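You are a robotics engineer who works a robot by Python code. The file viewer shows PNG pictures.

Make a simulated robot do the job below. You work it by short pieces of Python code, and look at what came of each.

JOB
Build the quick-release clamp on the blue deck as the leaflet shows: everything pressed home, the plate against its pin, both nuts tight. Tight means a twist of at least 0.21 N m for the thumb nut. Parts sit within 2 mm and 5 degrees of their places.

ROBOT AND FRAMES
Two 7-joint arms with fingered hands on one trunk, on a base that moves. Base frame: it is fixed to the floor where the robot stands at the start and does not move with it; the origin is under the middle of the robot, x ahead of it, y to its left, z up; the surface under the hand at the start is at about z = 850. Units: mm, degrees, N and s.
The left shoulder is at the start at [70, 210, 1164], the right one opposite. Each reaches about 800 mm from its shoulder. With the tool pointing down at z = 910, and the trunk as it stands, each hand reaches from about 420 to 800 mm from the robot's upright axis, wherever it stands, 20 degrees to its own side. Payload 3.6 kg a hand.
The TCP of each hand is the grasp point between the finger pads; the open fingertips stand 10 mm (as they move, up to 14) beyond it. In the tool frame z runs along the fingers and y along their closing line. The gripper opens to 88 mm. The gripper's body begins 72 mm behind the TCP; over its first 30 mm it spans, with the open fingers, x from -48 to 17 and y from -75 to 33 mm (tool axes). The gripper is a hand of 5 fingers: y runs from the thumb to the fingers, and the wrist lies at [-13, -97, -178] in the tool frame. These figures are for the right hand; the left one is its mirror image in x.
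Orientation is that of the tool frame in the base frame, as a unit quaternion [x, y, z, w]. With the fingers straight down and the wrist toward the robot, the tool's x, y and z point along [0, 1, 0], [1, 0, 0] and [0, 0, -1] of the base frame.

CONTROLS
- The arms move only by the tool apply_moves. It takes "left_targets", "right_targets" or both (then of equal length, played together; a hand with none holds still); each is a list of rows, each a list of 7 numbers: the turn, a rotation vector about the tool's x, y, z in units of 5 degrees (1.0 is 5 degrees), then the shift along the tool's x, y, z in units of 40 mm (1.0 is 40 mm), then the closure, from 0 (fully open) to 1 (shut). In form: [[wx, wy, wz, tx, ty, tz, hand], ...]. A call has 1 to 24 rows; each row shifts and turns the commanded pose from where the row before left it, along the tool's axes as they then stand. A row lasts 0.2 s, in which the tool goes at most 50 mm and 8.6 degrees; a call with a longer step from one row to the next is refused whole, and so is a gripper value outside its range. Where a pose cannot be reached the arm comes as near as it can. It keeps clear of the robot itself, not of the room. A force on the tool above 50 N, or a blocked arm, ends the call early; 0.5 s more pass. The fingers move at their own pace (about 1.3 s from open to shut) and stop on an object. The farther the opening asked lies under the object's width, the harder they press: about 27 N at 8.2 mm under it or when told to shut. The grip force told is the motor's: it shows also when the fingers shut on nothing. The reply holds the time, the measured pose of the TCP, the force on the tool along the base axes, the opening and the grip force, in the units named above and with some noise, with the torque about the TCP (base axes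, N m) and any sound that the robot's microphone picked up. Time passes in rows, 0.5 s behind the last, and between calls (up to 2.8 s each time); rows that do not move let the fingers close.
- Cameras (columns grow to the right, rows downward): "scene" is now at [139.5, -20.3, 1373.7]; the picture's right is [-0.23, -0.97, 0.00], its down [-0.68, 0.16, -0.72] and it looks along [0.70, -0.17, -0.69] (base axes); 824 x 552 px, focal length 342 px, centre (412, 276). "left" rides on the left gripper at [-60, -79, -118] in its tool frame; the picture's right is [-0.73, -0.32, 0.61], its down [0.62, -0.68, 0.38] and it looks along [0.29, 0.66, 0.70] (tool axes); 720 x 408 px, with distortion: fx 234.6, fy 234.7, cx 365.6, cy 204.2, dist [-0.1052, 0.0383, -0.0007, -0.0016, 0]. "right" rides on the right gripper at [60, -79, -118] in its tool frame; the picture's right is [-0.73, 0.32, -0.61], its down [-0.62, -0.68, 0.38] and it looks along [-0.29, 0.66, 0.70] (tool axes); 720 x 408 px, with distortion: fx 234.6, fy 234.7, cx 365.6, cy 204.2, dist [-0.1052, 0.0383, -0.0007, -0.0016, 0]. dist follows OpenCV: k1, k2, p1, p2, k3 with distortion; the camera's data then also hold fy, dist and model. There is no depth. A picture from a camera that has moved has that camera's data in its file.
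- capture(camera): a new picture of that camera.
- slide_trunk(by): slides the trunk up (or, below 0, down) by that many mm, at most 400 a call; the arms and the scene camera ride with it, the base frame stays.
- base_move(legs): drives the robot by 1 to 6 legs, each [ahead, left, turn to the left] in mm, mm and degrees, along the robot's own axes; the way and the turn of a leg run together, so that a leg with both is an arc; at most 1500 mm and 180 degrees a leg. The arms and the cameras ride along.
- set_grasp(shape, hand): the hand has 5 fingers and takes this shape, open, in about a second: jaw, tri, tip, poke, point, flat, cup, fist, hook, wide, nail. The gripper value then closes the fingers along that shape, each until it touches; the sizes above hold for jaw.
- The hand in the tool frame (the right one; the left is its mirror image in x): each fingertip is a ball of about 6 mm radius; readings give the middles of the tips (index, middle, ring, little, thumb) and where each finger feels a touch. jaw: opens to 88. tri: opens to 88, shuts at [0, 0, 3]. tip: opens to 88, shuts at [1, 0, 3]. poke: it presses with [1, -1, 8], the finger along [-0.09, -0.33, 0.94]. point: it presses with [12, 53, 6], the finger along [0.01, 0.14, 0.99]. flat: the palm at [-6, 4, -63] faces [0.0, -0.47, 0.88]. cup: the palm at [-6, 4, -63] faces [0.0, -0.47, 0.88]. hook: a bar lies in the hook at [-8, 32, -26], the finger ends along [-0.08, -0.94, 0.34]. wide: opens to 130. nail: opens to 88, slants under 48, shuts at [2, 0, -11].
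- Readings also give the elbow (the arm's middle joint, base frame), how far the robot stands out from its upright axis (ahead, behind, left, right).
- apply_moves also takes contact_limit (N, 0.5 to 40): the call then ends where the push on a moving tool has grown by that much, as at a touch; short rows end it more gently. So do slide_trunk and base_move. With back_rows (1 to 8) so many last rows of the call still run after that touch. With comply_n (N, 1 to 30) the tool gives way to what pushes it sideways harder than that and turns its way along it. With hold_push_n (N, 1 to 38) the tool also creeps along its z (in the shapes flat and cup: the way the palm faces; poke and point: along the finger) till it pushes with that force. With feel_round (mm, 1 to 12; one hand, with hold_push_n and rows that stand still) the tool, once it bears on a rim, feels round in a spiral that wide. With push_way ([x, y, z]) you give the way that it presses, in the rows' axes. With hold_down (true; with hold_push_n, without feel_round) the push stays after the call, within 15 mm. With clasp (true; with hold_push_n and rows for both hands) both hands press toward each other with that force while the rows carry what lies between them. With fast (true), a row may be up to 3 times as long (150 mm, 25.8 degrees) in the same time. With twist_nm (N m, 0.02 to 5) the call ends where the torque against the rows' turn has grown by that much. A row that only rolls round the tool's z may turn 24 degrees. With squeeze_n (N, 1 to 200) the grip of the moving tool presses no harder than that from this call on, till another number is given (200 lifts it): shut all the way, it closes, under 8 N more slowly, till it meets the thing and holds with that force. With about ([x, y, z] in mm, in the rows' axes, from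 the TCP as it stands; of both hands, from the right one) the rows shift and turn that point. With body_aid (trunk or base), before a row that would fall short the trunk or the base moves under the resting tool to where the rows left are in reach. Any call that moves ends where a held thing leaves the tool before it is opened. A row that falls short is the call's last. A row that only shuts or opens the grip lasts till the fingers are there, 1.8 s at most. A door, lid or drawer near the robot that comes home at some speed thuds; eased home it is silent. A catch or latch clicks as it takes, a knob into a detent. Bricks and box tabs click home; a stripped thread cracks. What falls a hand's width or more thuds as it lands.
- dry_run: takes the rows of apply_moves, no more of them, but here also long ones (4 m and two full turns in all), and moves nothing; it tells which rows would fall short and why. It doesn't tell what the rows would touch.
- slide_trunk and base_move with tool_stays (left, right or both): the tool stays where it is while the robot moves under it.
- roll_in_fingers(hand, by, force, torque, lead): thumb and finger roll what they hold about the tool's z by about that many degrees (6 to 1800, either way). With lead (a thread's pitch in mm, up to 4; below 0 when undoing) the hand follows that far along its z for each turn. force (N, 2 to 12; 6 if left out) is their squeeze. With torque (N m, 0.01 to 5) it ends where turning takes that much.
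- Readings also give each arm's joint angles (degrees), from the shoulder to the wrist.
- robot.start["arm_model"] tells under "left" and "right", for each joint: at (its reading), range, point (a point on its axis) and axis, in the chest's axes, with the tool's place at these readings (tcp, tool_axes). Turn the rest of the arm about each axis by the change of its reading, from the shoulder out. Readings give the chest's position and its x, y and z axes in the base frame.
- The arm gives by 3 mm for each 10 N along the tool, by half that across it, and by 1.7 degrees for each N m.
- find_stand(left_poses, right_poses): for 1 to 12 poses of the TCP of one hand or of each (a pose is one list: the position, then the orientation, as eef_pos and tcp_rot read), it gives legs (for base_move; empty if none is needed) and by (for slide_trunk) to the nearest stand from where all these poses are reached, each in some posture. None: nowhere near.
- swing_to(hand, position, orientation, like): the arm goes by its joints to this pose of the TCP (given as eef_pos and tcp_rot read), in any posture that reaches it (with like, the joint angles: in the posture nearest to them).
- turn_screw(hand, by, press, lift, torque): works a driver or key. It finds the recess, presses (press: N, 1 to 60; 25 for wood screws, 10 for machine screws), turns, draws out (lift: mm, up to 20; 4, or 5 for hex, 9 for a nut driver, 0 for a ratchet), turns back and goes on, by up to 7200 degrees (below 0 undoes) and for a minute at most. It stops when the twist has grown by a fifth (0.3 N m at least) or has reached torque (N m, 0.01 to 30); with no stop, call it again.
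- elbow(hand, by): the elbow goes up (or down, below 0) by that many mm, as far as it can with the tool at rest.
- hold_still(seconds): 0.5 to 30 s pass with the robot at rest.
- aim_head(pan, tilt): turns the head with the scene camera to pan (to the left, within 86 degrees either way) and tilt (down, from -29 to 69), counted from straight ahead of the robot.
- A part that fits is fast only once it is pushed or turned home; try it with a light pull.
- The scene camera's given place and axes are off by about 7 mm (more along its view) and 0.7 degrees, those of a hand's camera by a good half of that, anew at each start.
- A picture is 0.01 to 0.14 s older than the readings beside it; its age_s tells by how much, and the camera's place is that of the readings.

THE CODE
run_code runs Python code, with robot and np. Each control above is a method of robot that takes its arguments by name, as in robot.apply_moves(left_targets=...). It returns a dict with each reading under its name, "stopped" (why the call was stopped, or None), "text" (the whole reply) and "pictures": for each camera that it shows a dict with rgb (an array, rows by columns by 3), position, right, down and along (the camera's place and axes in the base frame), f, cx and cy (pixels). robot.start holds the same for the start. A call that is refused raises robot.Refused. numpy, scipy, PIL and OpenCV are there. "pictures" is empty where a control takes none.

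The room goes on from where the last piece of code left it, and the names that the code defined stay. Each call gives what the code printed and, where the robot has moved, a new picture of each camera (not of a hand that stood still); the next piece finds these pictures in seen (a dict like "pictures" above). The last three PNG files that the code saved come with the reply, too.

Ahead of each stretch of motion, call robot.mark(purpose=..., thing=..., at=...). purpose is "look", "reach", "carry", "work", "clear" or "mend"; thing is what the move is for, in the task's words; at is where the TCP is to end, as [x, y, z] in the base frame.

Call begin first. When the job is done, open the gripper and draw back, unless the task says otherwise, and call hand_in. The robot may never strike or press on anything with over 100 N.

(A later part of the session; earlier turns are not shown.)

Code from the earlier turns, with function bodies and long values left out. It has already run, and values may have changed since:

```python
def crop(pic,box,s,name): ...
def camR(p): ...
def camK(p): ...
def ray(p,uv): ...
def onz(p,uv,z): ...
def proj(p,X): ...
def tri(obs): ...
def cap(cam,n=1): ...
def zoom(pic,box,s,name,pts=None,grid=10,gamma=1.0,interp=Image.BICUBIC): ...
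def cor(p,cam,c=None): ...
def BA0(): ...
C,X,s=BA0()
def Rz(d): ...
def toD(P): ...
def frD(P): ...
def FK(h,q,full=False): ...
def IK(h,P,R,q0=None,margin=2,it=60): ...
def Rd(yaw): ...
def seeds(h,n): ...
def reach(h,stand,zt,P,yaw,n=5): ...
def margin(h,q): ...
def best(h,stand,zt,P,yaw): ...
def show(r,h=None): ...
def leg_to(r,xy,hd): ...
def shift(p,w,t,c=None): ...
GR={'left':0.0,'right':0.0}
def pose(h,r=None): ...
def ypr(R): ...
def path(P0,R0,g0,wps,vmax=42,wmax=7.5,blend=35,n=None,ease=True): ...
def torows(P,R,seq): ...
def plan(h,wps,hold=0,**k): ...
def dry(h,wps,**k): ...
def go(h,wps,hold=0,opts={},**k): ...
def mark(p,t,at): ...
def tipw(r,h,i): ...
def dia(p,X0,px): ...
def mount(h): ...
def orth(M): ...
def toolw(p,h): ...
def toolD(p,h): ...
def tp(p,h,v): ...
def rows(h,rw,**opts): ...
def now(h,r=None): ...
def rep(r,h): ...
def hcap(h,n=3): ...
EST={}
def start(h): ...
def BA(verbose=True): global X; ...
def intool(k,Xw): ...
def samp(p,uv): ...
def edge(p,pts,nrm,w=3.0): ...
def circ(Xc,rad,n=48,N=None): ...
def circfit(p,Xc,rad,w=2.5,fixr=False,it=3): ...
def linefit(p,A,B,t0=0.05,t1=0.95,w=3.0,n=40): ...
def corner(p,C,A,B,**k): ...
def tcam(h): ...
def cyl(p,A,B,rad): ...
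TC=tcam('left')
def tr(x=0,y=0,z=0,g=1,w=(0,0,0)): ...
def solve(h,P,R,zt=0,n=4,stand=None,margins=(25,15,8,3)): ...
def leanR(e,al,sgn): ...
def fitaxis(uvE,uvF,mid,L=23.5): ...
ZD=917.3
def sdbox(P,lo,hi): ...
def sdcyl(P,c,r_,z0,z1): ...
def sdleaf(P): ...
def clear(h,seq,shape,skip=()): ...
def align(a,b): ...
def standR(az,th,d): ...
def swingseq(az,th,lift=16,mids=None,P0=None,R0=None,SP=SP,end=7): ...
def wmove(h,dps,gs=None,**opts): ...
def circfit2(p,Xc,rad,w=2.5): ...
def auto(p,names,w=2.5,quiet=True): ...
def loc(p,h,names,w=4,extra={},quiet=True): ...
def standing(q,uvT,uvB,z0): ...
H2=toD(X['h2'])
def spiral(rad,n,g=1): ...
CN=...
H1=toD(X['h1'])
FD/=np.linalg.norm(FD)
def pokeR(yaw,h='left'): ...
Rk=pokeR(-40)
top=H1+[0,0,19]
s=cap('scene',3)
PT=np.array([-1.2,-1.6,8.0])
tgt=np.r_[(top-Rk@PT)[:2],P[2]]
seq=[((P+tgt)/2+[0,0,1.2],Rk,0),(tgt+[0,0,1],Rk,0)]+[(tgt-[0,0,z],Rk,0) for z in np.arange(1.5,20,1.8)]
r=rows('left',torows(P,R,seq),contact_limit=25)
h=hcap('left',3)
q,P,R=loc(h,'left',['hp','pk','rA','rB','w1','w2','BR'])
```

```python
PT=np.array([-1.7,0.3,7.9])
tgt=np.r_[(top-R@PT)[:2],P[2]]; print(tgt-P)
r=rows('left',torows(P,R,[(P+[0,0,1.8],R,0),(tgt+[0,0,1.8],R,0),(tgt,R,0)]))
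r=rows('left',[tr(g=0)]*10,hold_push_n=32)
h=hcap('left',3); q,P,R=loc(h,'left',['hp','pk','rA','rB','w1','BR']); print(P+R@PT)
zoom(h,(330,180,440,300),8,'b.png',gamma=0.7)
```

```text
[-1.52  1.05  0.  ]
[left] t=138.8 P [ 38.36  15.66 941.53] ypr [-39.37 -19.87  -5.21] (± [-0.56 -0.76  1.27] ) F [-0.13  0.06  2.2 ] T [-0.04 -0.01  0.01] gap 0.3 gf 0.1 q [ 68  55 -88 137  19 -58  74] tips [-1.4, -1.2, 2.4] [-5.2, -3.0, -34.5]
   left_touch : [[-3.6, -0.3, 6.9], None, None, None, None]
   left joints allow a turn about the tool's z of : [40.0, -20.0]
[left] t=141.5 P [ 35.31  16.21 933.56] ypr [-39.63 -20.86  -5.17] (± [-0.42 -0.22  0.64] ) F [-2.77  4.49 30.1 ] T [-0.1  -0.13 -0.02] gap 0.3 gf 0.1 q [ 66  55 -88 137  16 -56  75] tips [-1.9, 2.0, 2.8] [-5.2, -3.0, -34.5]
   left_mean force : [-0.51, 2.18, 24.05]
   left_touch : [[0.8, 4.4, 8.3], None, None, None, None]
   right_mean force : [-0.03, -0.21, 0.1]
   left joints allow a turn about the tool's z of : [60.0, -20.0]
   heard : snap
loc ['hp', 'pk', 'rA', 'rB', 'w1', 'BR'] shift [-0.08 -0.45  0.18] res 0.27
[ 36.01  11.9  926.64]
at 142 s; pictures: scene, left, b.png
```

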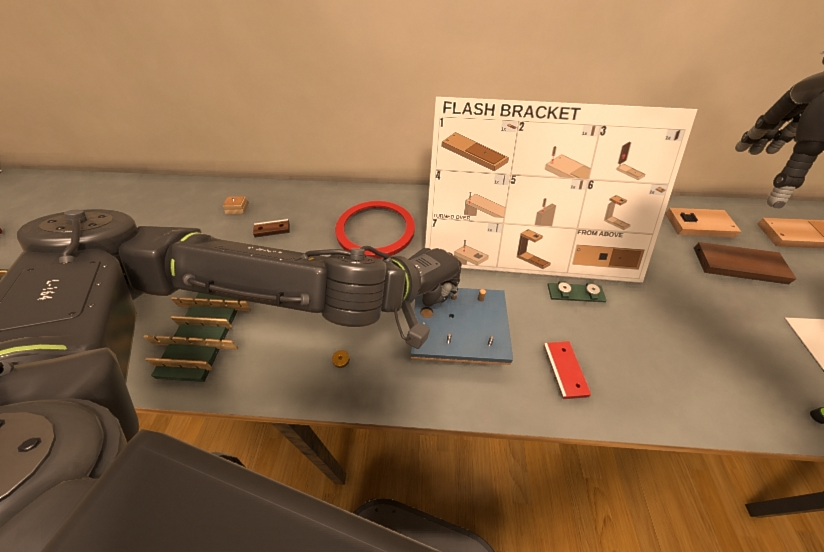

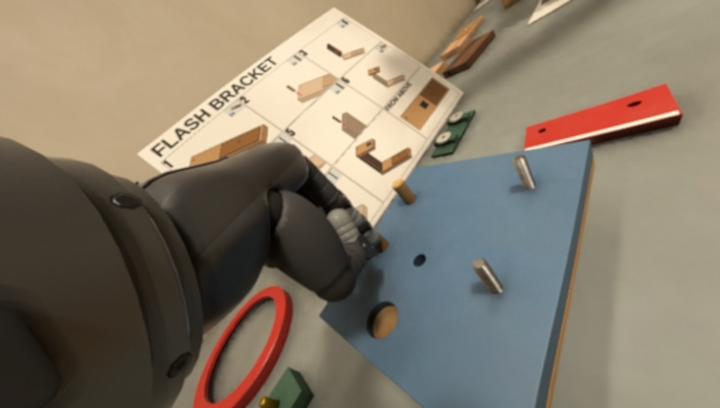

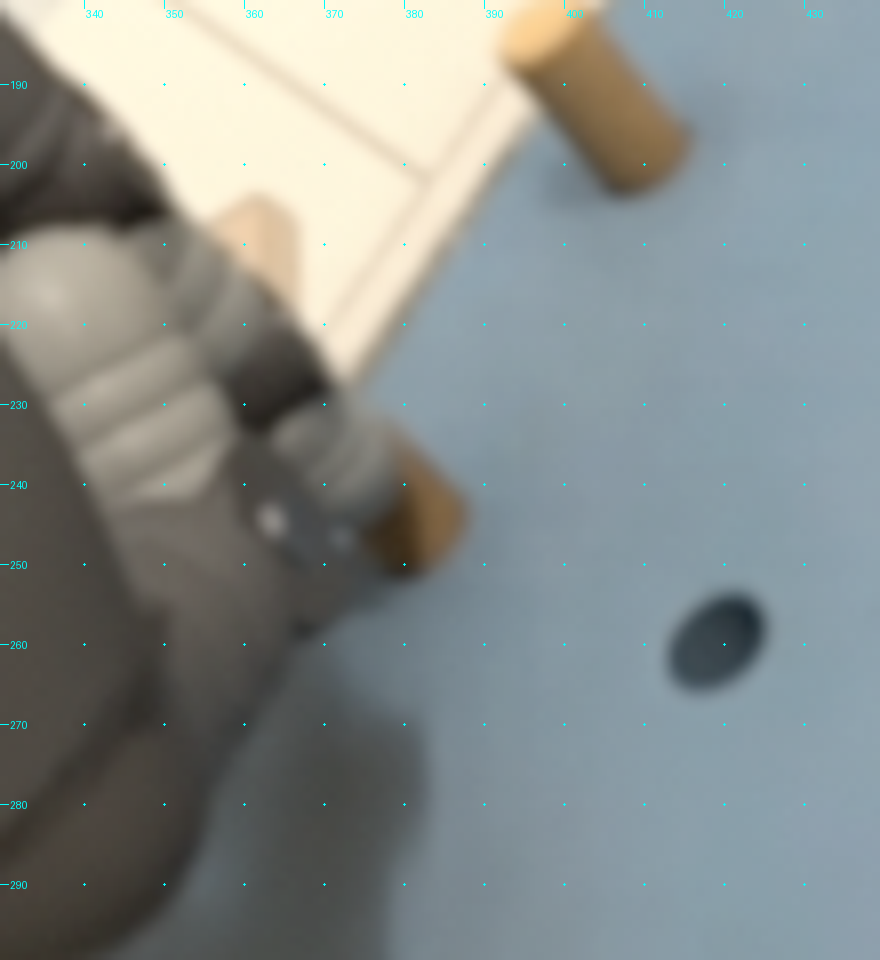

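```python
top2=H2+[0,0,19.3]; PT=np.array([-1.7,-0.2,7.9]); tgt=top2-Rk@PT
mark('work','dowel',tgt-[0,0,9])
EST['left']=(P,R)
r=go('left',[(P+[0,0,30],R,0),(tgt+[0,0,18],Rk,0),(tgt+[0,0,9],Rk,0)],vmax=18,blend=8,hold=1)
h=hcap('left',3); q,P,R=loc(h,'left',['hp','pk','rA','rB','w1','BR']); print(P+R@PT,top2)
zoom(h,(320,200,440,330),7,'b.png',gamma=0.7,pts=cyl(q,X['h1'],X['h1']+[0,0,10.3],4.9)+cyl(q,X['h2'],X['h2']+[0,0,19.3],4.9))
```

```text
[left] t=143.6 P [ 43.53 -30.17 941.67] ypr [-38.7  -18.07  -5.42] (± [-0.87  0.56  1.23] ) F [-0.13 -0.48  5.2 ] T [-0.04  0.02  0.  ] gap 0.3 gf 0.0 q [ 70  45 -87 131  22 -63  75] tips [-2.4, -0.2, 2.0] [-5.2, -3.0, -34.5]
   left_touch : [[-1.8, -1.0, 6.4], None, None, None, None]
   left joints allow a turn about the tool's z of : [50.0, -20.0]
loc ['hp', 'rA', 'rB', 'w1', 'BR'] shift [-0.57  0.41 -0.41] res 0.17
[ 43.13 -33.05 933.84] [ 39.24 -32.77 936.81]
at 144 s; pictures: scene, left, b.png
```

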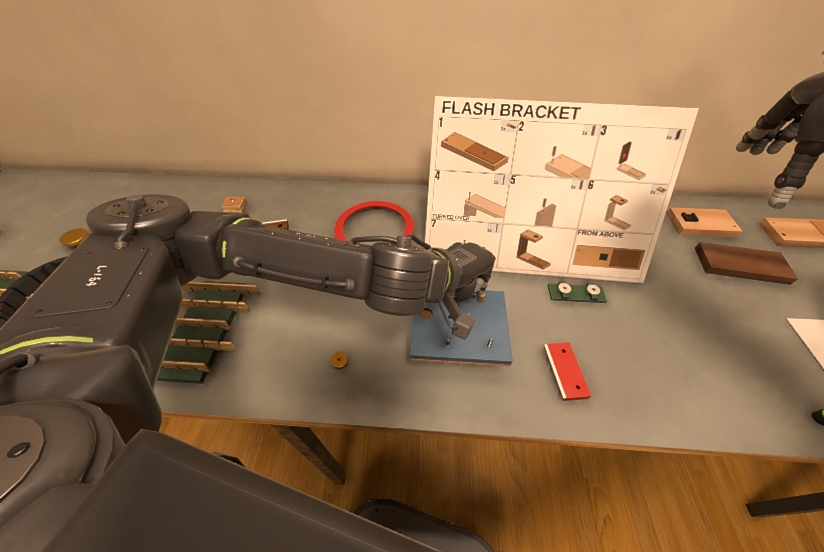

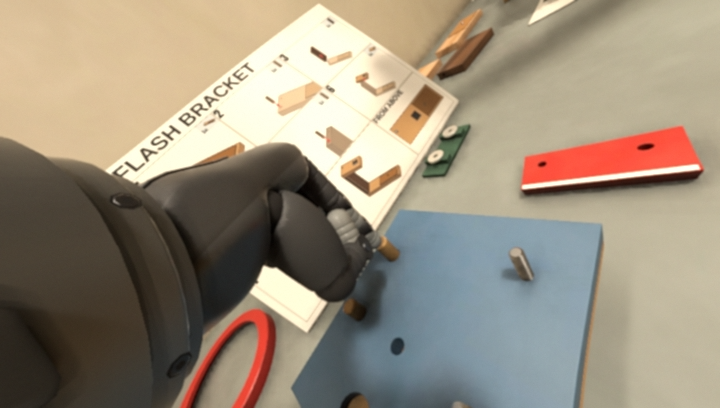

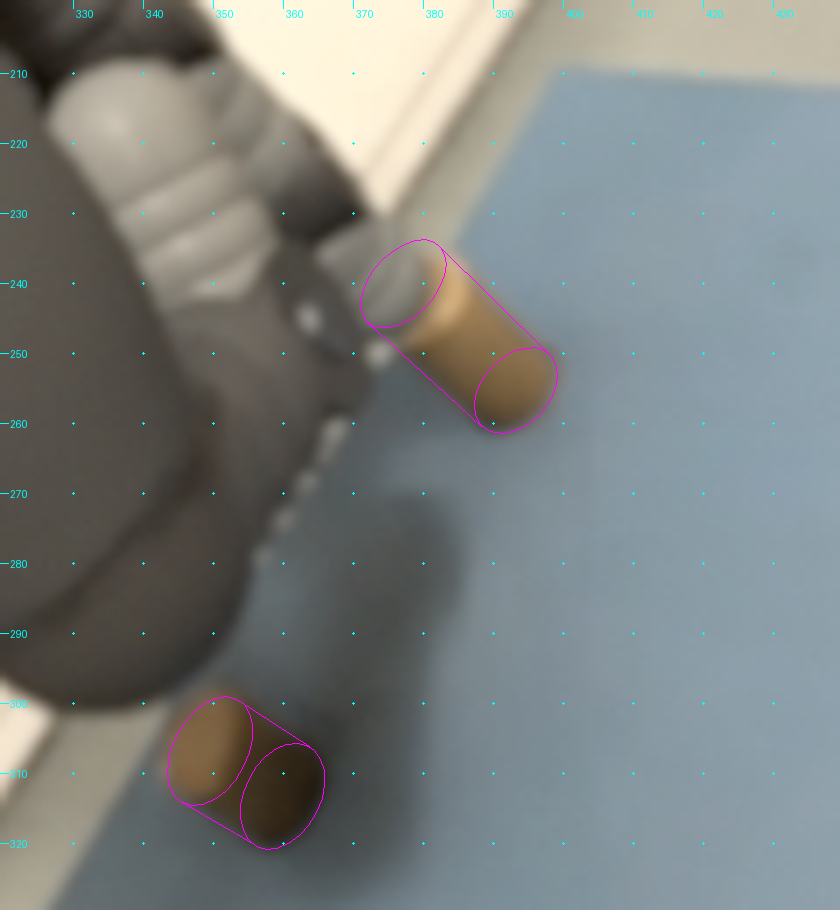

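```python
tgt=np.r_[(top2+[0.4,-0.3,0]-R@PT)[:2],P[2]]; print(tgt-P)
r=rows('left',torows(P,R,[(P+[0,0,4],R,0),(tgt+[0,0,4],R,0),(tgt+[0,0,1],R,0)]))
r=rows('left',[tr(g=0)]*10,hold_push_n=32)
h=hcap('left',3); q,P,R=loc(h,'left',['hp','rA','rB','w1','BR']); print(P+R@PT)
```

```text
[-3.49 -0.02  0.  ]
[left] t=144.9 P [ 38.25 -29.02 942.07] ypr [-38.66 -18.04  -5.5 ] (± [ 0.48 -0.76 -0.27] ) F [ 0.22 -0.02  4.2 ] T [-0.05 -0.01 -0.01] gap 0.3 gf 0.2 q [ 70  45 -87 132  21 -64  75] tips [-2.1, 1.9, 2.7] [-5.2, -3.0, -34.5]
   left_touch : [[-1.0, 2.6, 7.2], None, None, None, None]
   left joints allow a turn about the tool's z of : [50.0, -20.0]
[left] t=147.2 P [ 39.17 -29.76 931.39] ypr [-38.59 -18.95  -5.57] (± [-0.01 -0.82  0.71] ) F [ 5.4   1.31 32.2 ] T [-0.1  -0.03  0.  ] gap 0.3 gf 0.1 q [ 68  45 -88 131  18 -63  76] tips [-2.3, -0.3, 3.3] [-5.2, -3.0, -34.5]
   left_mean force : [2.34, -1.03, 22.01]
   left_touch : [[-2.4, 1.3, 5.7], None, None, None, None]
   right_mean force : [-0.05, -0.06, -0.04]
   left joints allow a turn about the tool's z of : [50.0, -20.0]
   heard : snap
loc ['hp', 'rA', 'rB', 'w1', 'BR'] shift [0.04 0.58 1.12] res 0.93
[ 39.43 -32.63 925.13]
at 147 s; pictures: scene, left
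```

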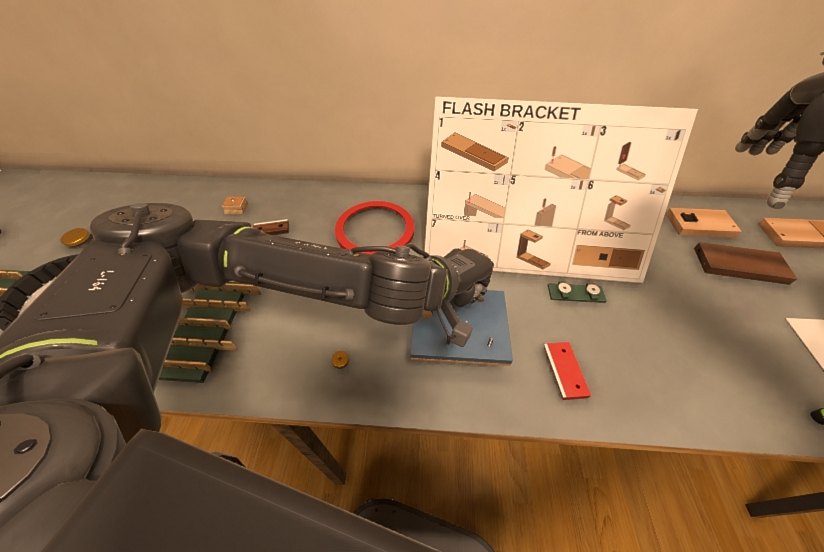

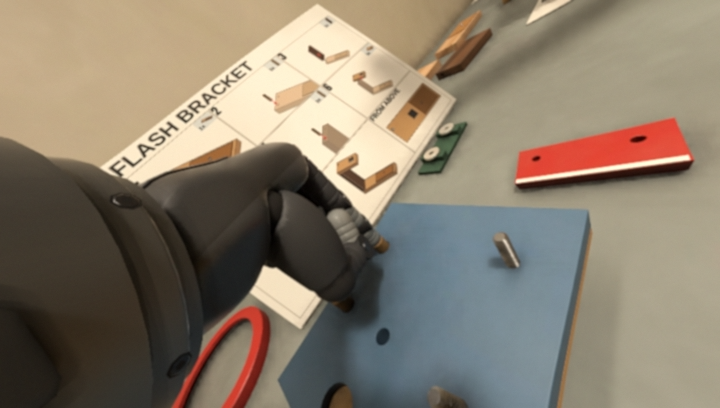

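```python
PIN=toD(X['pin']); Rt=Rd(-30); tgt=PIN-Rt@np.array([0.3,2.0,0])+[0,0,27]
mark('clear','dowel',P+[0,0,35])
r=rows('left',torows(P,R,[(P+[0,0,10],R,0),(P+[0,0,28],R,0),(P+[0,0,45],R,0)]))
mark('reach','pin',tgt)
r=go('left',[([85,110,972],Rd(-33),0),(tgt+[0,0,20],Rt,0),(tgt,Rt,0)],vmax=38,blend=30)
r=rep(robot.set_grasp(shape='tri',hand='left'),'left'); GR['left']=0
h=hcap('left',4); s=cap('scene',4); q=cor(h,'left')
zoom(h,(340,200,460,330),7,'a.png',gamma=0.8,pts=cyl(q,X['pin'],X['pin']-[0,0,16.2],3.9)+list(proj(q,list(X.values()))))
q2,_,_=loc(s,'scene',['hp','pk','rA','rB','w1','w2','BR'],w=2)
zoom(s,(440,280,500,325),14,'b.png',gamma=0.8,pts=cyl(q2,X['h1'],X['h1']+[0,0,10.3],4.9)+cyl(q2,X['h2'],X['h2']+[0,0,10.3],4.9))
```

```text
[left] t=148.5 P [ 39.89 -31.34 963.36] ypr [-38.7  -18.01  -5.48] (± [-0.2  -0.    0.14] ) F [-1.11  0.09  0.9 ] T [ 0.04 -0.03  0.  ] gap 0.3 gf 0.0 q [ 72  45 -84 133  26 -66  74] tips [-2.3, -0.3, 3.3] [-5.2, -3.0, -34.5]
   left joints allow a turn about the tool's z of : [50.0, -20.0]
[left] t=150.7 P [107.97 162.08 907.43] ypr [-30.07   0.21  -0.16] (± [-0.88 -0.24  0.47] ) F [ 0.04 -0.09 -0.5 ] T [-0.01 -0.01 -0.01] gap 0.3 gf 0.0 q [ 75  70 -89 124  52 -55  49] tips [-2.3, -0.3, 3.3] [-5.2, -3.0, -34.5]
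   left joints allow a turn about the tool's z of : [130.0, -120.0]
[left] t=151.6 P [108.53 162.05 907.67] ypr [-30.07   0.19  -0.09] (± [-0.89 -0.2   0.43] ) F [-0.91  0.39 -0.6 ] T [-0.03 -0.02 -0.01] gap 82.6 gf 0.1 q [ 75  70 -88 124  52 -55  49] tips [-7.4, 48.3, 2.6] [0.5, -48.0, 2.0]
loc ['hp', 'pk', 'rA', 'rB', 'w1', 'w2', 'BR'] shift [ 0.04 -0.03 -0.12] res 0.10
at 152 s; pictures: scene, left, a.png, b.png
```

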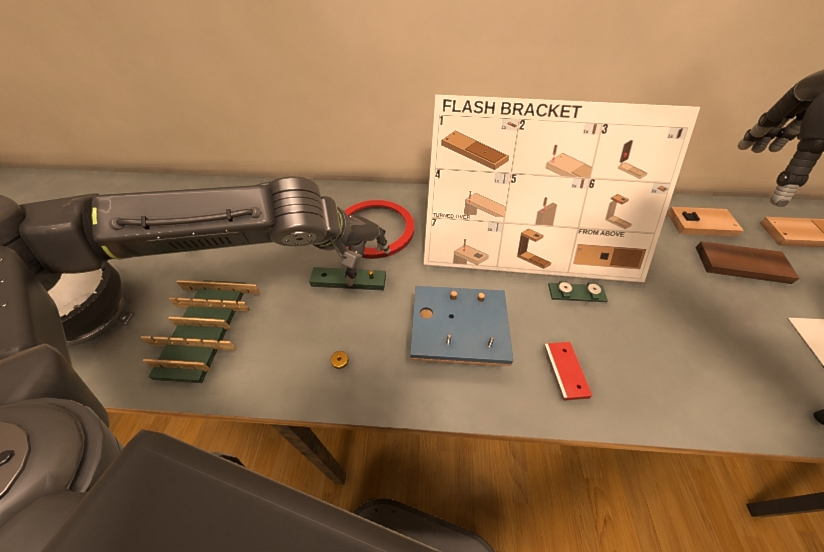

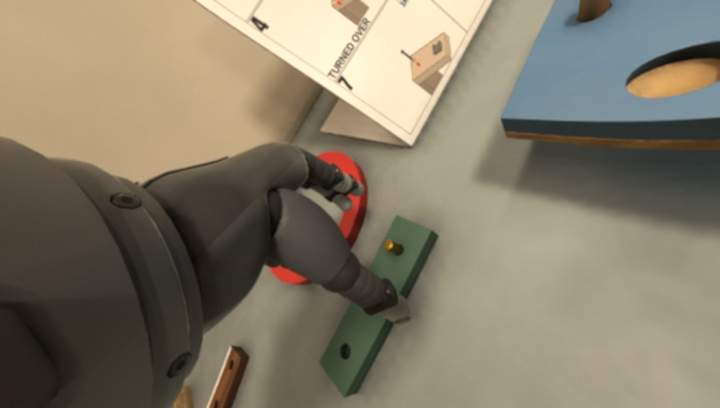

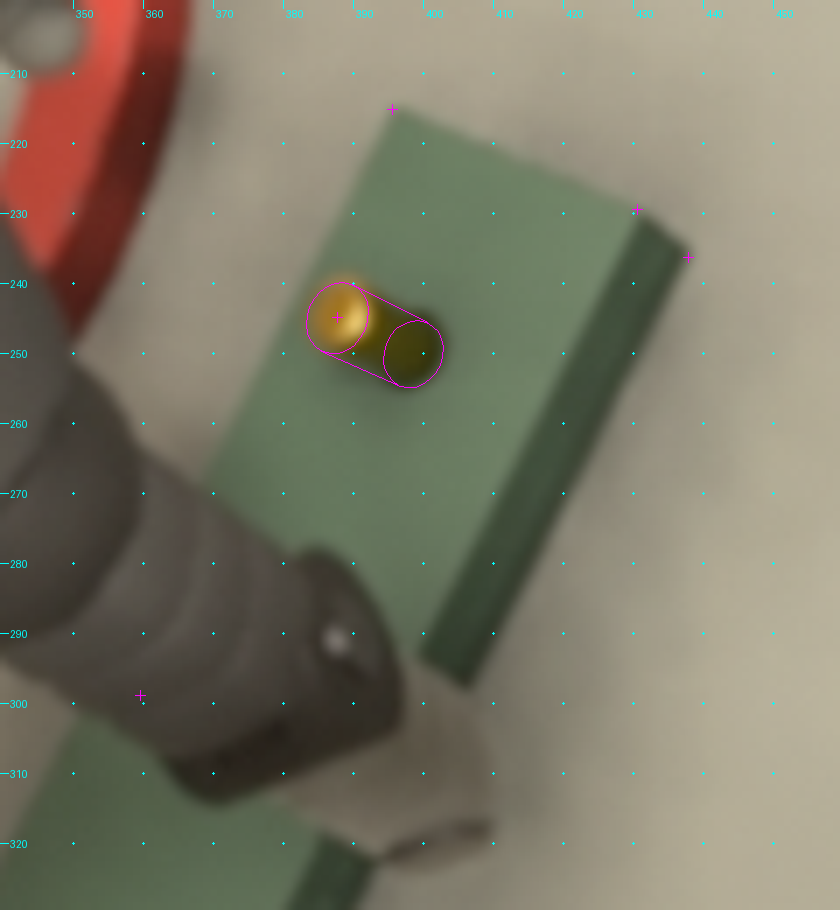

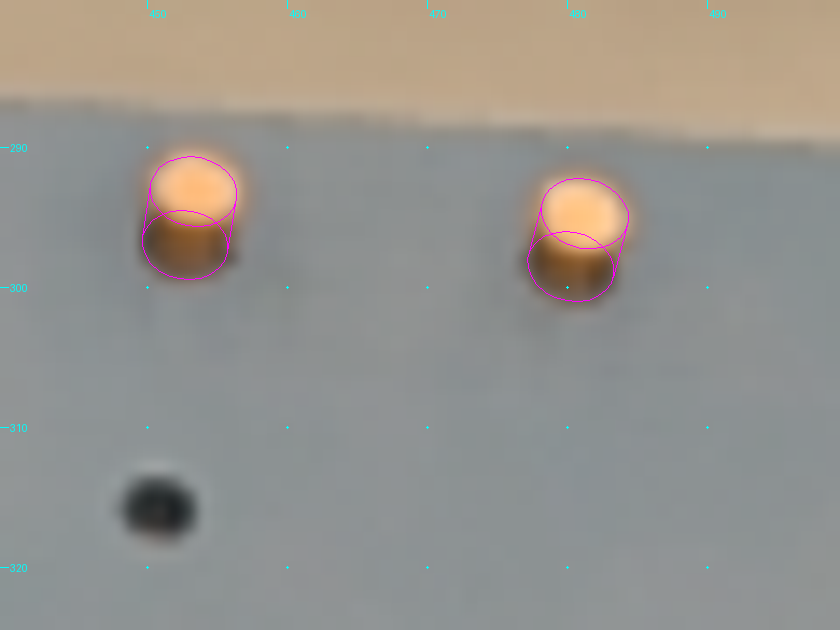

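```python
def rackloc(h,names=('kBR','kFL')):
    q=cor(h,'left'); ex={}
    for n in names:
        try: ex[n]=tuple(corner(q,X[n],X[CN[n][0]],X[CN[n][1]],w=2.5,t1=0.35))
        except Exception: print('fail',n)
    return loc(h,'left',['BL'],extra=ex)
q,P,R=rackloc(h); PIN=toD(onz(q,(388.2,244.4),880.2)); print(P,PIN)
tgt=PIN-Rt@np.array([0.2,1.4,-3.2]); EST['left']=(P,R)
r=go('left',[(tgt+[0,0,12],Rt,0.62),(tgt,Rt,0.76)],vmax=6,blend=4,hold=2); print(r['left_fingertips'])
h=hcap('left',4); q,P,R=rackloc(h); print(P,'pin top in tool',R.T@(PIN-P))
zoom(h,(335,205,405,275),11,'a.png',gamma=0.7,pts=cyl(q,frD(PIN),frD(PIN-[0,0,16.2]),3.8)+list(proj(TC,h['tips'][[0,1,4]])))
```

```text
loc ['BL', 'kBR', 'kFL'] shift [ 0.62  0.01 -0.88] res 0.43
[109.21 161.97 906.83] [111.63 159.25 880.2 ]
[left] t=154.1 P [111.23 160.77 877.38] ypr [-30.15  -0.13   0.19] (± [ 0.53 -0.6   0.22] ) F [ 0.28 -0.43  0.5 ] T [ 0.    0.02 -0.03] gap 20.3 gf 0.0 q [ 71  68 -90 122  46 -52  51] tips [-7.3, 14.5, 3.3] [-0.1, -15.8, 1.9]
   left_mean force : [0.09, 0.09, -0.26]
   right_mean force : [0.04, -0.08, -0.02]
   left joints allow a turn about the tool's z of : [140.0, -130.0]
[[-7.3, 14.5, 3.3], [7.0, 15.1, 3.3], [21.8, -7.1, -47.3], [30.1, -7.1, -53.3], [-0.1, -15.8, 1.9]]
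fail kFL
loc ['BL', 'kBR'] shift [-0.77 -0.67  0.1 ] res 0.31
[110.34 160.06 877.38] pin top in tool [-0.05  1.53 -2.82]
at 154 s; pictures: scene, left, a.png
```

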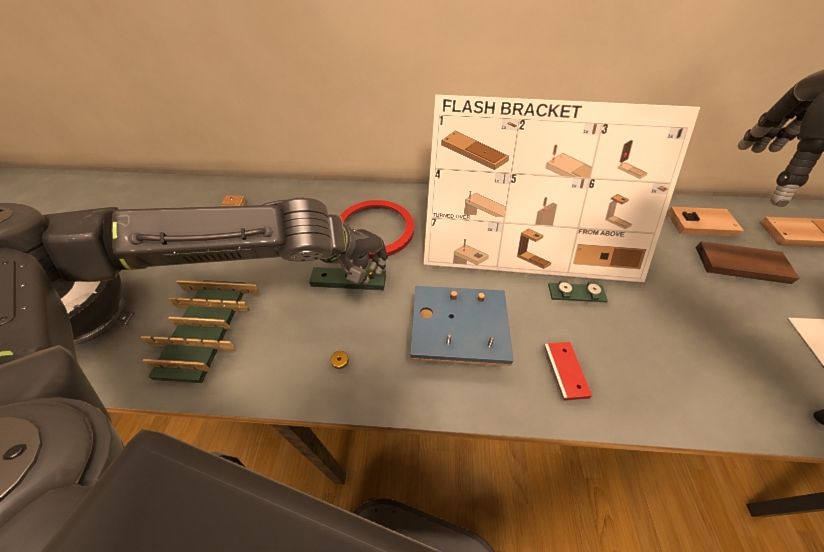

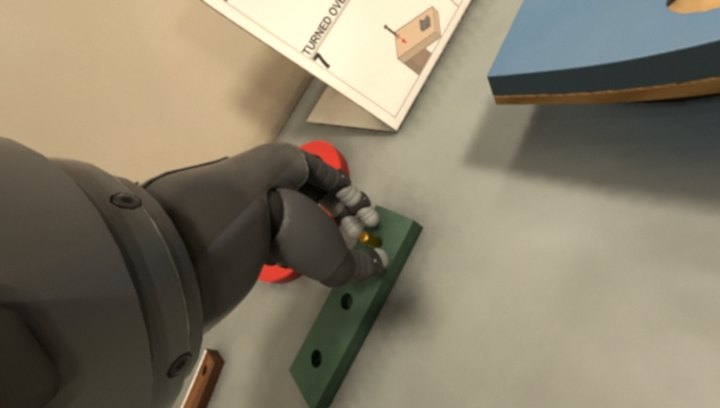

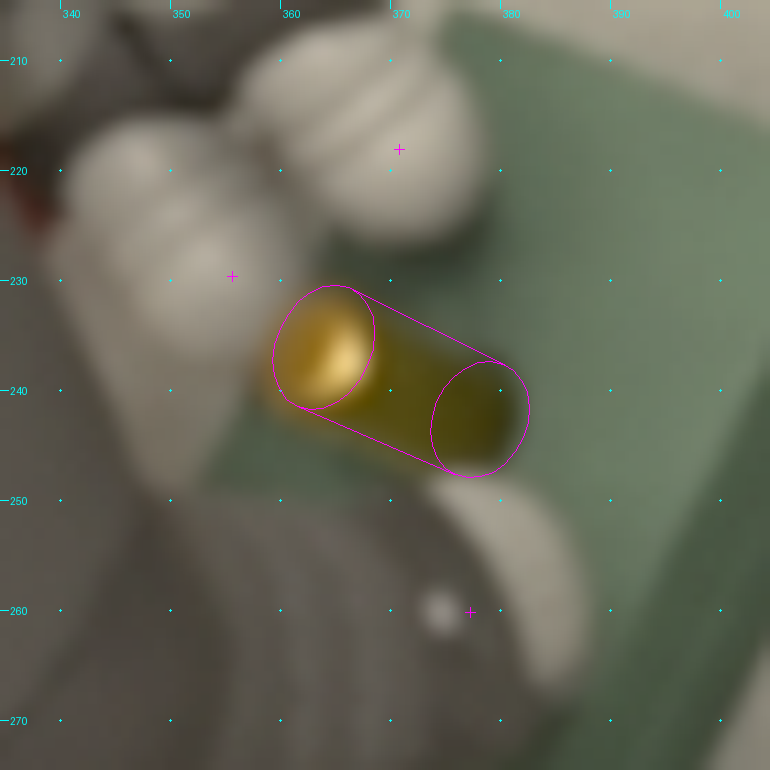

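```python
r=rows('left',[tr(0.4,0,0.4,g=0.8),tr(g=1),tr(g=1)],squeeze_n=3); print(r['left_fingertips'])
h=hcap('left',4)
zoom(h,(335,205,405,275),11,'a.png',gamma=0.7,pts=cyl(TC,[0.2,1.5,-3.2],[0.2,1.5,13],3.9))
```

```text
[left] t=155.7 P [110.93 160.26 877.06] ypr [-30.13  -0.16   0.2 ] (± [ 0.55 -0.75  0.64] ) F [-0.39  0.17 -0.2 ] T [ 0.01 -0.02 -0.02] gap 1.2 gf 2.8 q [ 71  68 -90 122  46 -52  51] tips [-7.5, 6.4, 3.2] [-0.1, -6.5, 1.9]
   left_mean force : [-0.1, 0.03, 0.33]
   left_touch : [[-3.9, 5.1, 2.6], [3.9, 4.3, 3.4], None, None, [0.5, -1.2, 3.3]]
   right_mean force : [0.13, -0.4, 0.27]
   left joints allow a turn about the tool's z of : [140.0, -130.0]
[[-7.5, 6.4, 3.2], [8.0, 5.6, 2.8], [21.2, -6.1, -50.2], [29.8, -7.3, -55.1], [-0.1, -6.5, 1.9]]
at 156 s; pictures: scene, left, a.png
```

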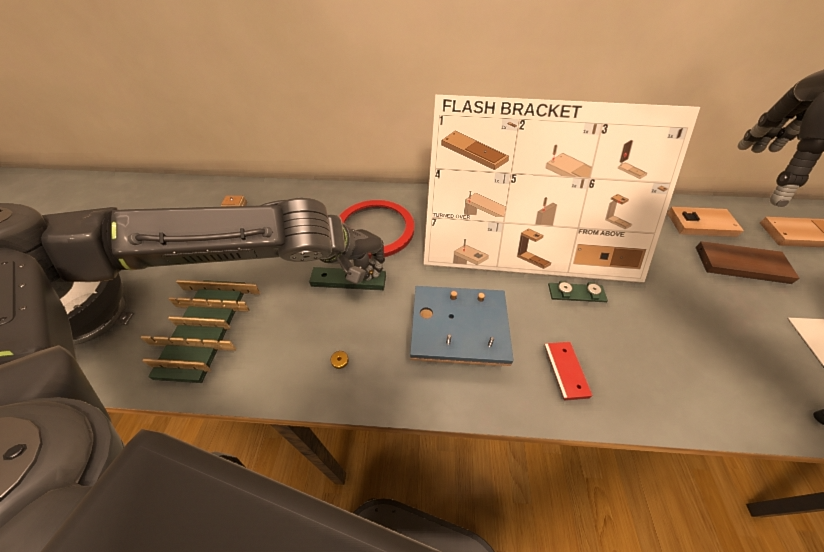

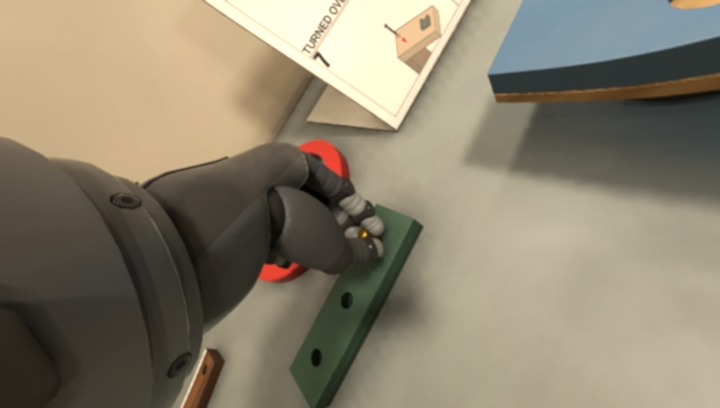

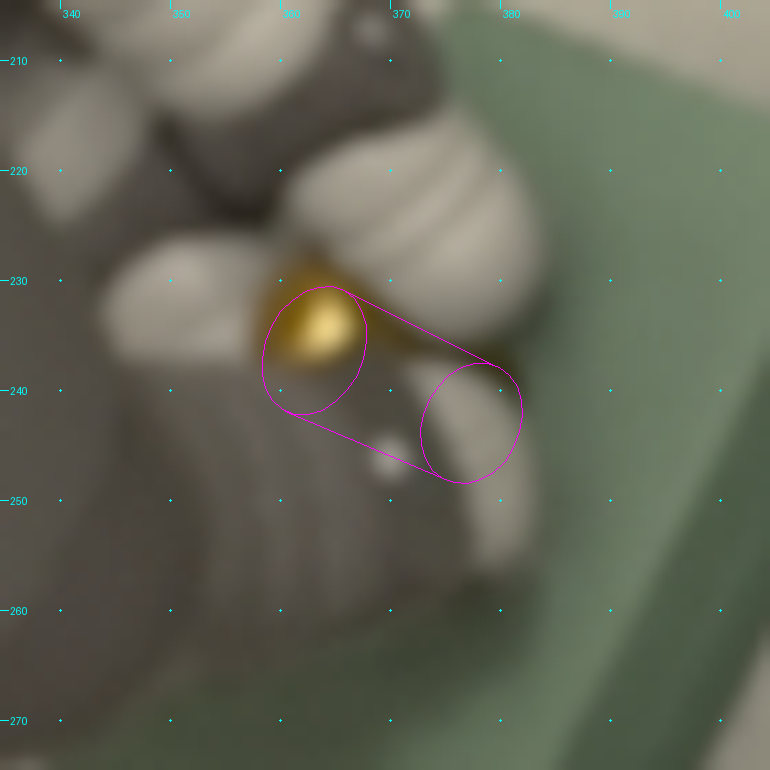

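```python
HP=toD(X['hp']); DT=np.array([0,3.1,0]); tgt=np.r_[(HP-Rt@DT)[:2],ZD+19+4]
mark('carry','pin',tgt)
r=rows('left',[tr(y=-1.1),tr(y=-1.1),tr(),tr(y=0.4,z=-3),tr(z=-7),tr(z=-12)]); print(r['left_fingertips'])
h=hcap('left',4)
zoom(h,(335,205,405,275),11,'a.png',gamma=0.7,pts=cyl(TC,[0,3.3,-3.2],[0,3.1,18.5],3.9))
```

```text
[left] t=157.6 P [108.67 162.14 898.79] ypr [-30.12  -0.11   0.11] (± [-0.4  -0.79  0.11] ) F [-0.11  0.82 -0.5 ] T [ 0.01 -0.03 -0.01] gap 0.6 gf 3.3 q [ 73  69 -88 123  50 -55  50] tips [-7.8, 6.5, 3.8] [-0.1, -6.5, 1.9]
   left_touch : [[-3.6, 5.2, 3.3], [3.8, 4.3, 3.2], None, None, [0.2, -1.2, 2.3]]
   left joints allow a turn about the tool's z of : [140.0, -130.0]
[[-7.8, 6.5, 3.8], [7.9, 3.9, 2.3], [21.0, -5.1, -49.7], [30.9, -5.1, -54.1], [-0.1, -6.5, 1.9]]
at 158 s; pictures: scene, left, a.png
```

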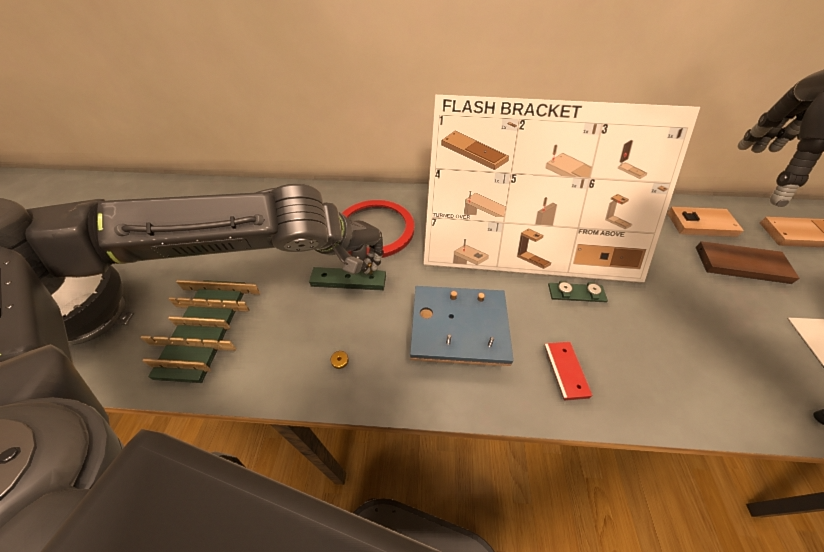

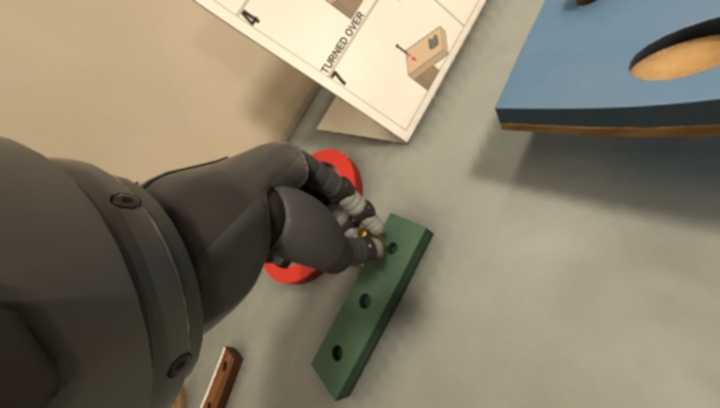

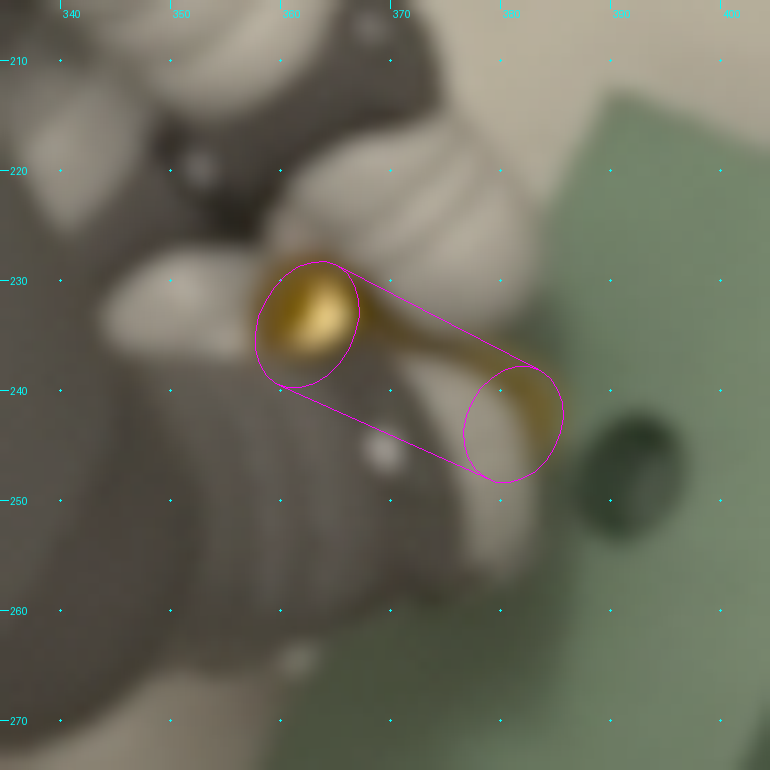

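```python
DT=np.array([0,3.8,0]); tgt=np.r_[(HP-Rt@DT)[:2],ZD+19+4]
P,R=now('left')
r=go('left',[(P+[-4,-6,55],Rt,1),(tgt+[0,0,16],Rt,1),(tgt,Rt,1)],vmax=34,blend=18,opts=dict(squeeze_n=2.2)); print(r['left_fingertips'],tgt)
h=hcap('left',4); q,P,R=loc(h,'left',['pk','rA','rB','w1','w2','BR','FR'])
print(P,'hole in tool',R.T@(HP-P))
zoom(h,(345,215,405,265),15,'a.png',gamma=0.7,pts=cyl(TC,[0,3.8,-3.2],[0,3.8,18.5],3.9)+[proj(q,circ(X['hp'],4.15))])
```

```text
[left] t=159.8 P [ -0.69  14.86 939.66] ypr [-30.02   0.18  -0.01] (± [ 0.29 -0.13  1.14] ) F [-0.28 -0.11 -0.5 ] T [-0.01 -0.02  0.02] gap 0.5 gf 2.0 q [  94   40 -105  136   46  -76   89] tips [-7.8, 6.5, 3.8] [-0.1, -6.5, 1.9]
   left_touch : [[-3.8, 4.7, 2.5], [2.8, 4.0, 3.0], None, None, [-0.5, -1.4, 1.7]]
   left joints allow a turn about the tool's z of : [210.0, -120.0]
[[-7.8, 6.5, 3.8], [7.1, 5.1, 3.7], [21.0, -5.1, -49.7], [30.9, -5.1, -54.1], [-0.1, -6.5, 1.9]] [ -0.48  15.92 940.3 ]
loc ['pk', 'rA', 'rB', 'w1', 'w2', 'BR', 'FR'] shift [0.1  0.42 0.28] res 0.13
[ -0.57  15.36 939.96] hole in tool [ 0.56  3.66 22.31]
at 160 s; pictures: scene, left, a.png
```

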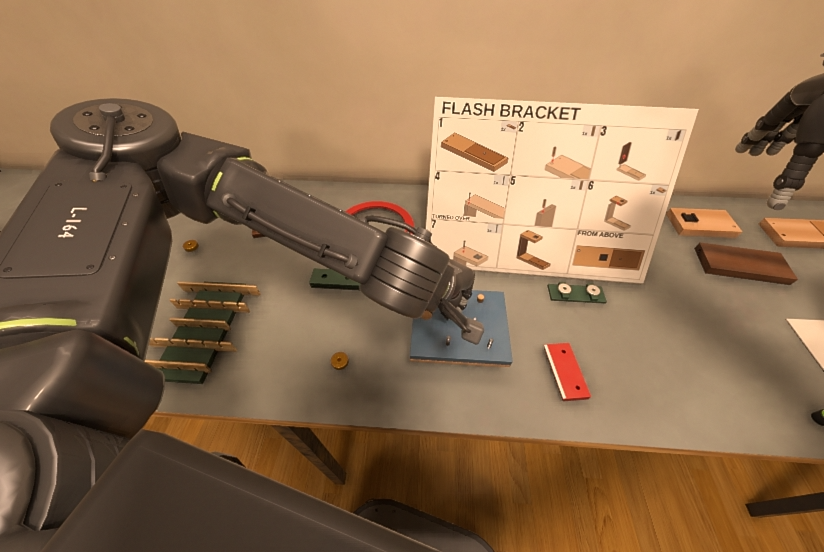

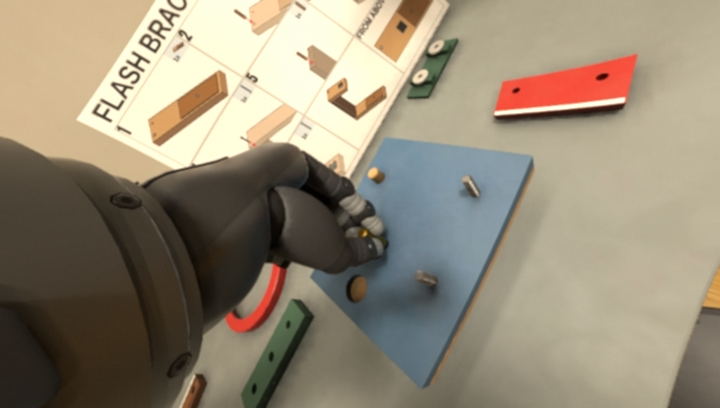

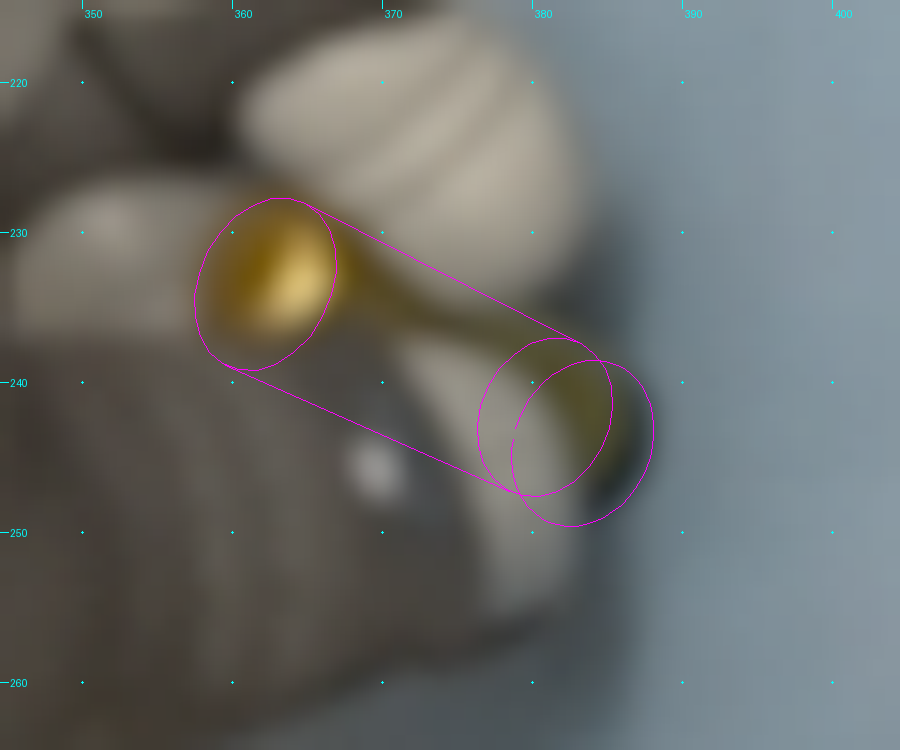

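```python
mark('work','pin',[-0.2,16,933])
sp=spiral(0.5,6)
for i in range(len(sp)): sp[i][5]=0.22/40
r=rows('left',[tr(0.8,0,1.6),tr(z=1.5),tr(z=1.0)]+sp+[tr(z=0.7),tr(z=0.7),tr()],contact_limit=3); print(r['left_fingertips'])
h=hcap('left',4); q,P,R=loc(h,'left',['pk','rA','rB','w1','w2','BR','FR'])
print(P,'hole in tool',R.T@(HP-P))
zoom(h,(345,215,405,265),15,'a.png',gamma=0.7,pts=cyl(TC,[0,3.8,-3.2],[0,3.8,18.5],3.9)+[proj(q,circ(X['hp'],4.15))])
```

```text
[left] t=162.6 P [  0.57  14.85 934.43] ypr [-29.99   0.22  -0.09] (± [-0.57 -0.28  1.27] ) F [ 0.48 -0.13  2.8 ] T [-0.03  0.04  0.02] gap 0.6 gf 2.5 q [ 100   39 -112  136   45  -71   93] tips [-8.2, 6.6, 3.0] [-0.1, -6.5, 1.9]
   left_touch : [[-4.4, 4.1, 2.4], [3.2, 4.3, 3.4], None, None, [0.1, -1.1, 2.6]]
   left joints allow a turn about the tool's z of : [50.0, -120.0]
[[-8.2, 6.6, 3.0], [7.1, 5.1, 3.7], [21.0, -5.1, -49.7], [30.9, -5.1, -54.1], [-0.1, -6.5, 1.9]]
loc ['pk', 'rA', 'rB', 'w1', 'w2', 'BR', 'FR'] shift [-0.21  0.73 -0.23] res 0.19
[  0.44  15.56 934.26] hole in tool [-0.12  2.89 16.6 ]
at 163 s; pictures: scene, left, a.png
```

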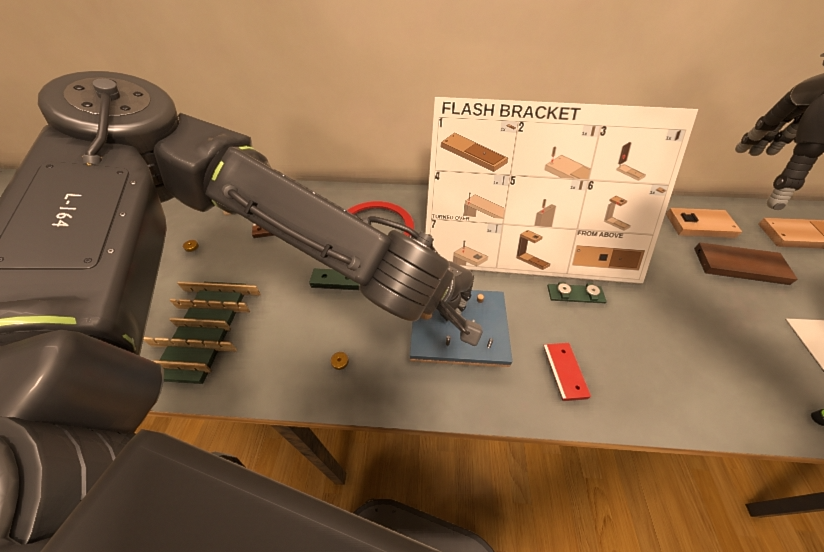

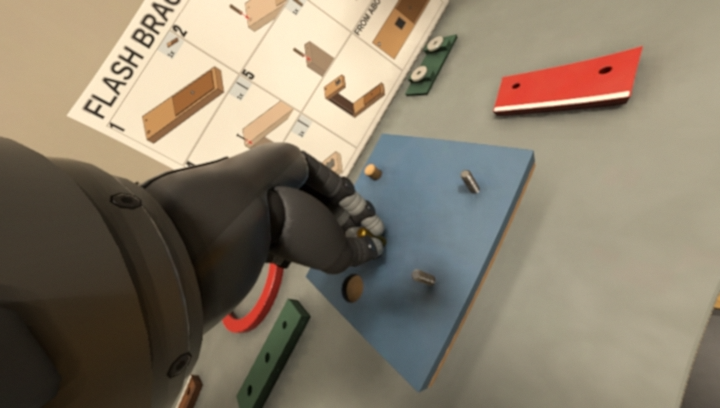

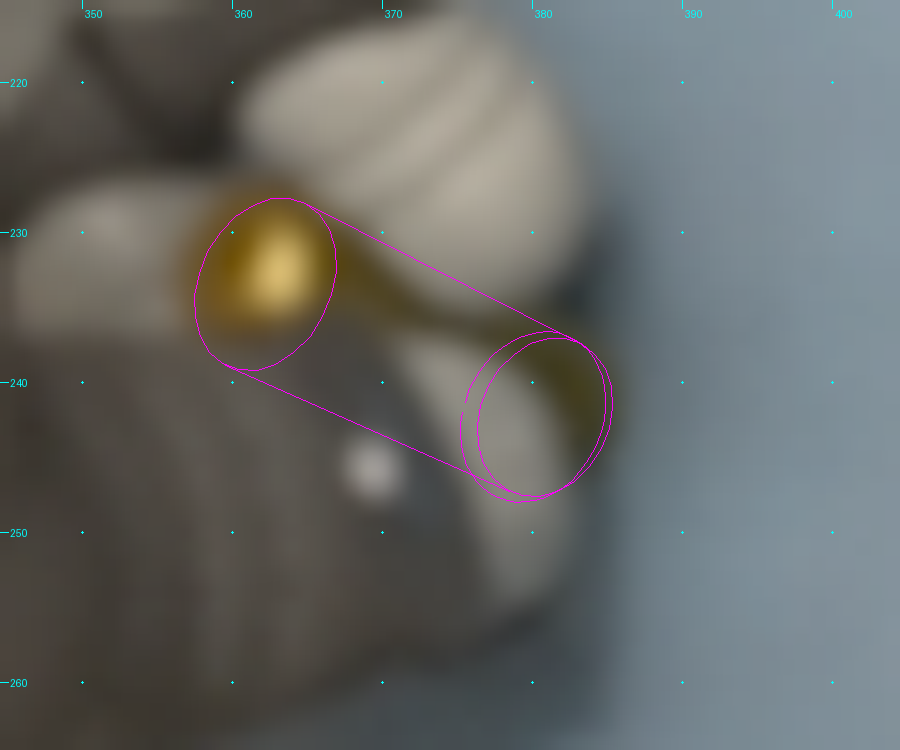

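```python
r=rows('left',[tr(z=-1.7),tr(0.6,-0.6),tr(z=1),tr(z=1),tr(z=0.8),tr(z=0.8),tr()],contact_limit=3); print(r['left_fingertips'])
h=hcap('left',4); q,P,R=loc(h,'left',['pk','rA','rB','w1','w2','BR','FR'])
print(P,'hole in tool',R.T@(HP-P))
zoom(h,(345,215,405,265),15,'a.png',gamma=0.7,pts=cyl(TC,[0,3.8,-3.2],[0,3.8,18.5],3.9)+[proj(q,circ(X['hp'],4.15))])
```

```text
[left] t=164.5 P [ -0.41  16.82 934.68] ypr [-29.92   0.22  -0.09] (± [ 0.11 -0.43  0.62] ) F [0.52 0.32 0.7 ] T [ 0.01  0.02 -0.02] gap 0.6 gf 3.5 q [ 100   39 -112  136   45  -71   93] tips [-8.6, 7.0, 3.2] [-0.1, -6.5, 1.9]
STOPPED: stopped in row 7 (left hand): the force on the tool changed by as much as was asked; the commanded pose now lies on the row's line, as far along as the tool got
   left_touch : [[-4.7, 5.1, 3.3], [3.3, 3.7, 2.9], None, None, [-0.1, -0.9, 2.9]]
   left joints allow a turn about the tool's z of : [50.0, -120.0]
[[-8.6, 7.0, 3.2], [7.1, 5.1, 3.7], [21.0, -5.1, -49.7], [30.9, -5.1, -54.1], [-0.1, -6.5, 1.9]]
loc ['pk', 'rA', 'rB', 'w1', 'w2', 'BR', 'FR'] shift [ 0.2  -0.48 -0.36] res 0.20
[ -0.14  16.12 934.36] hole in tool [-0.31  3.68 16.69]
at 164 s; pictures: scene, a.png
```

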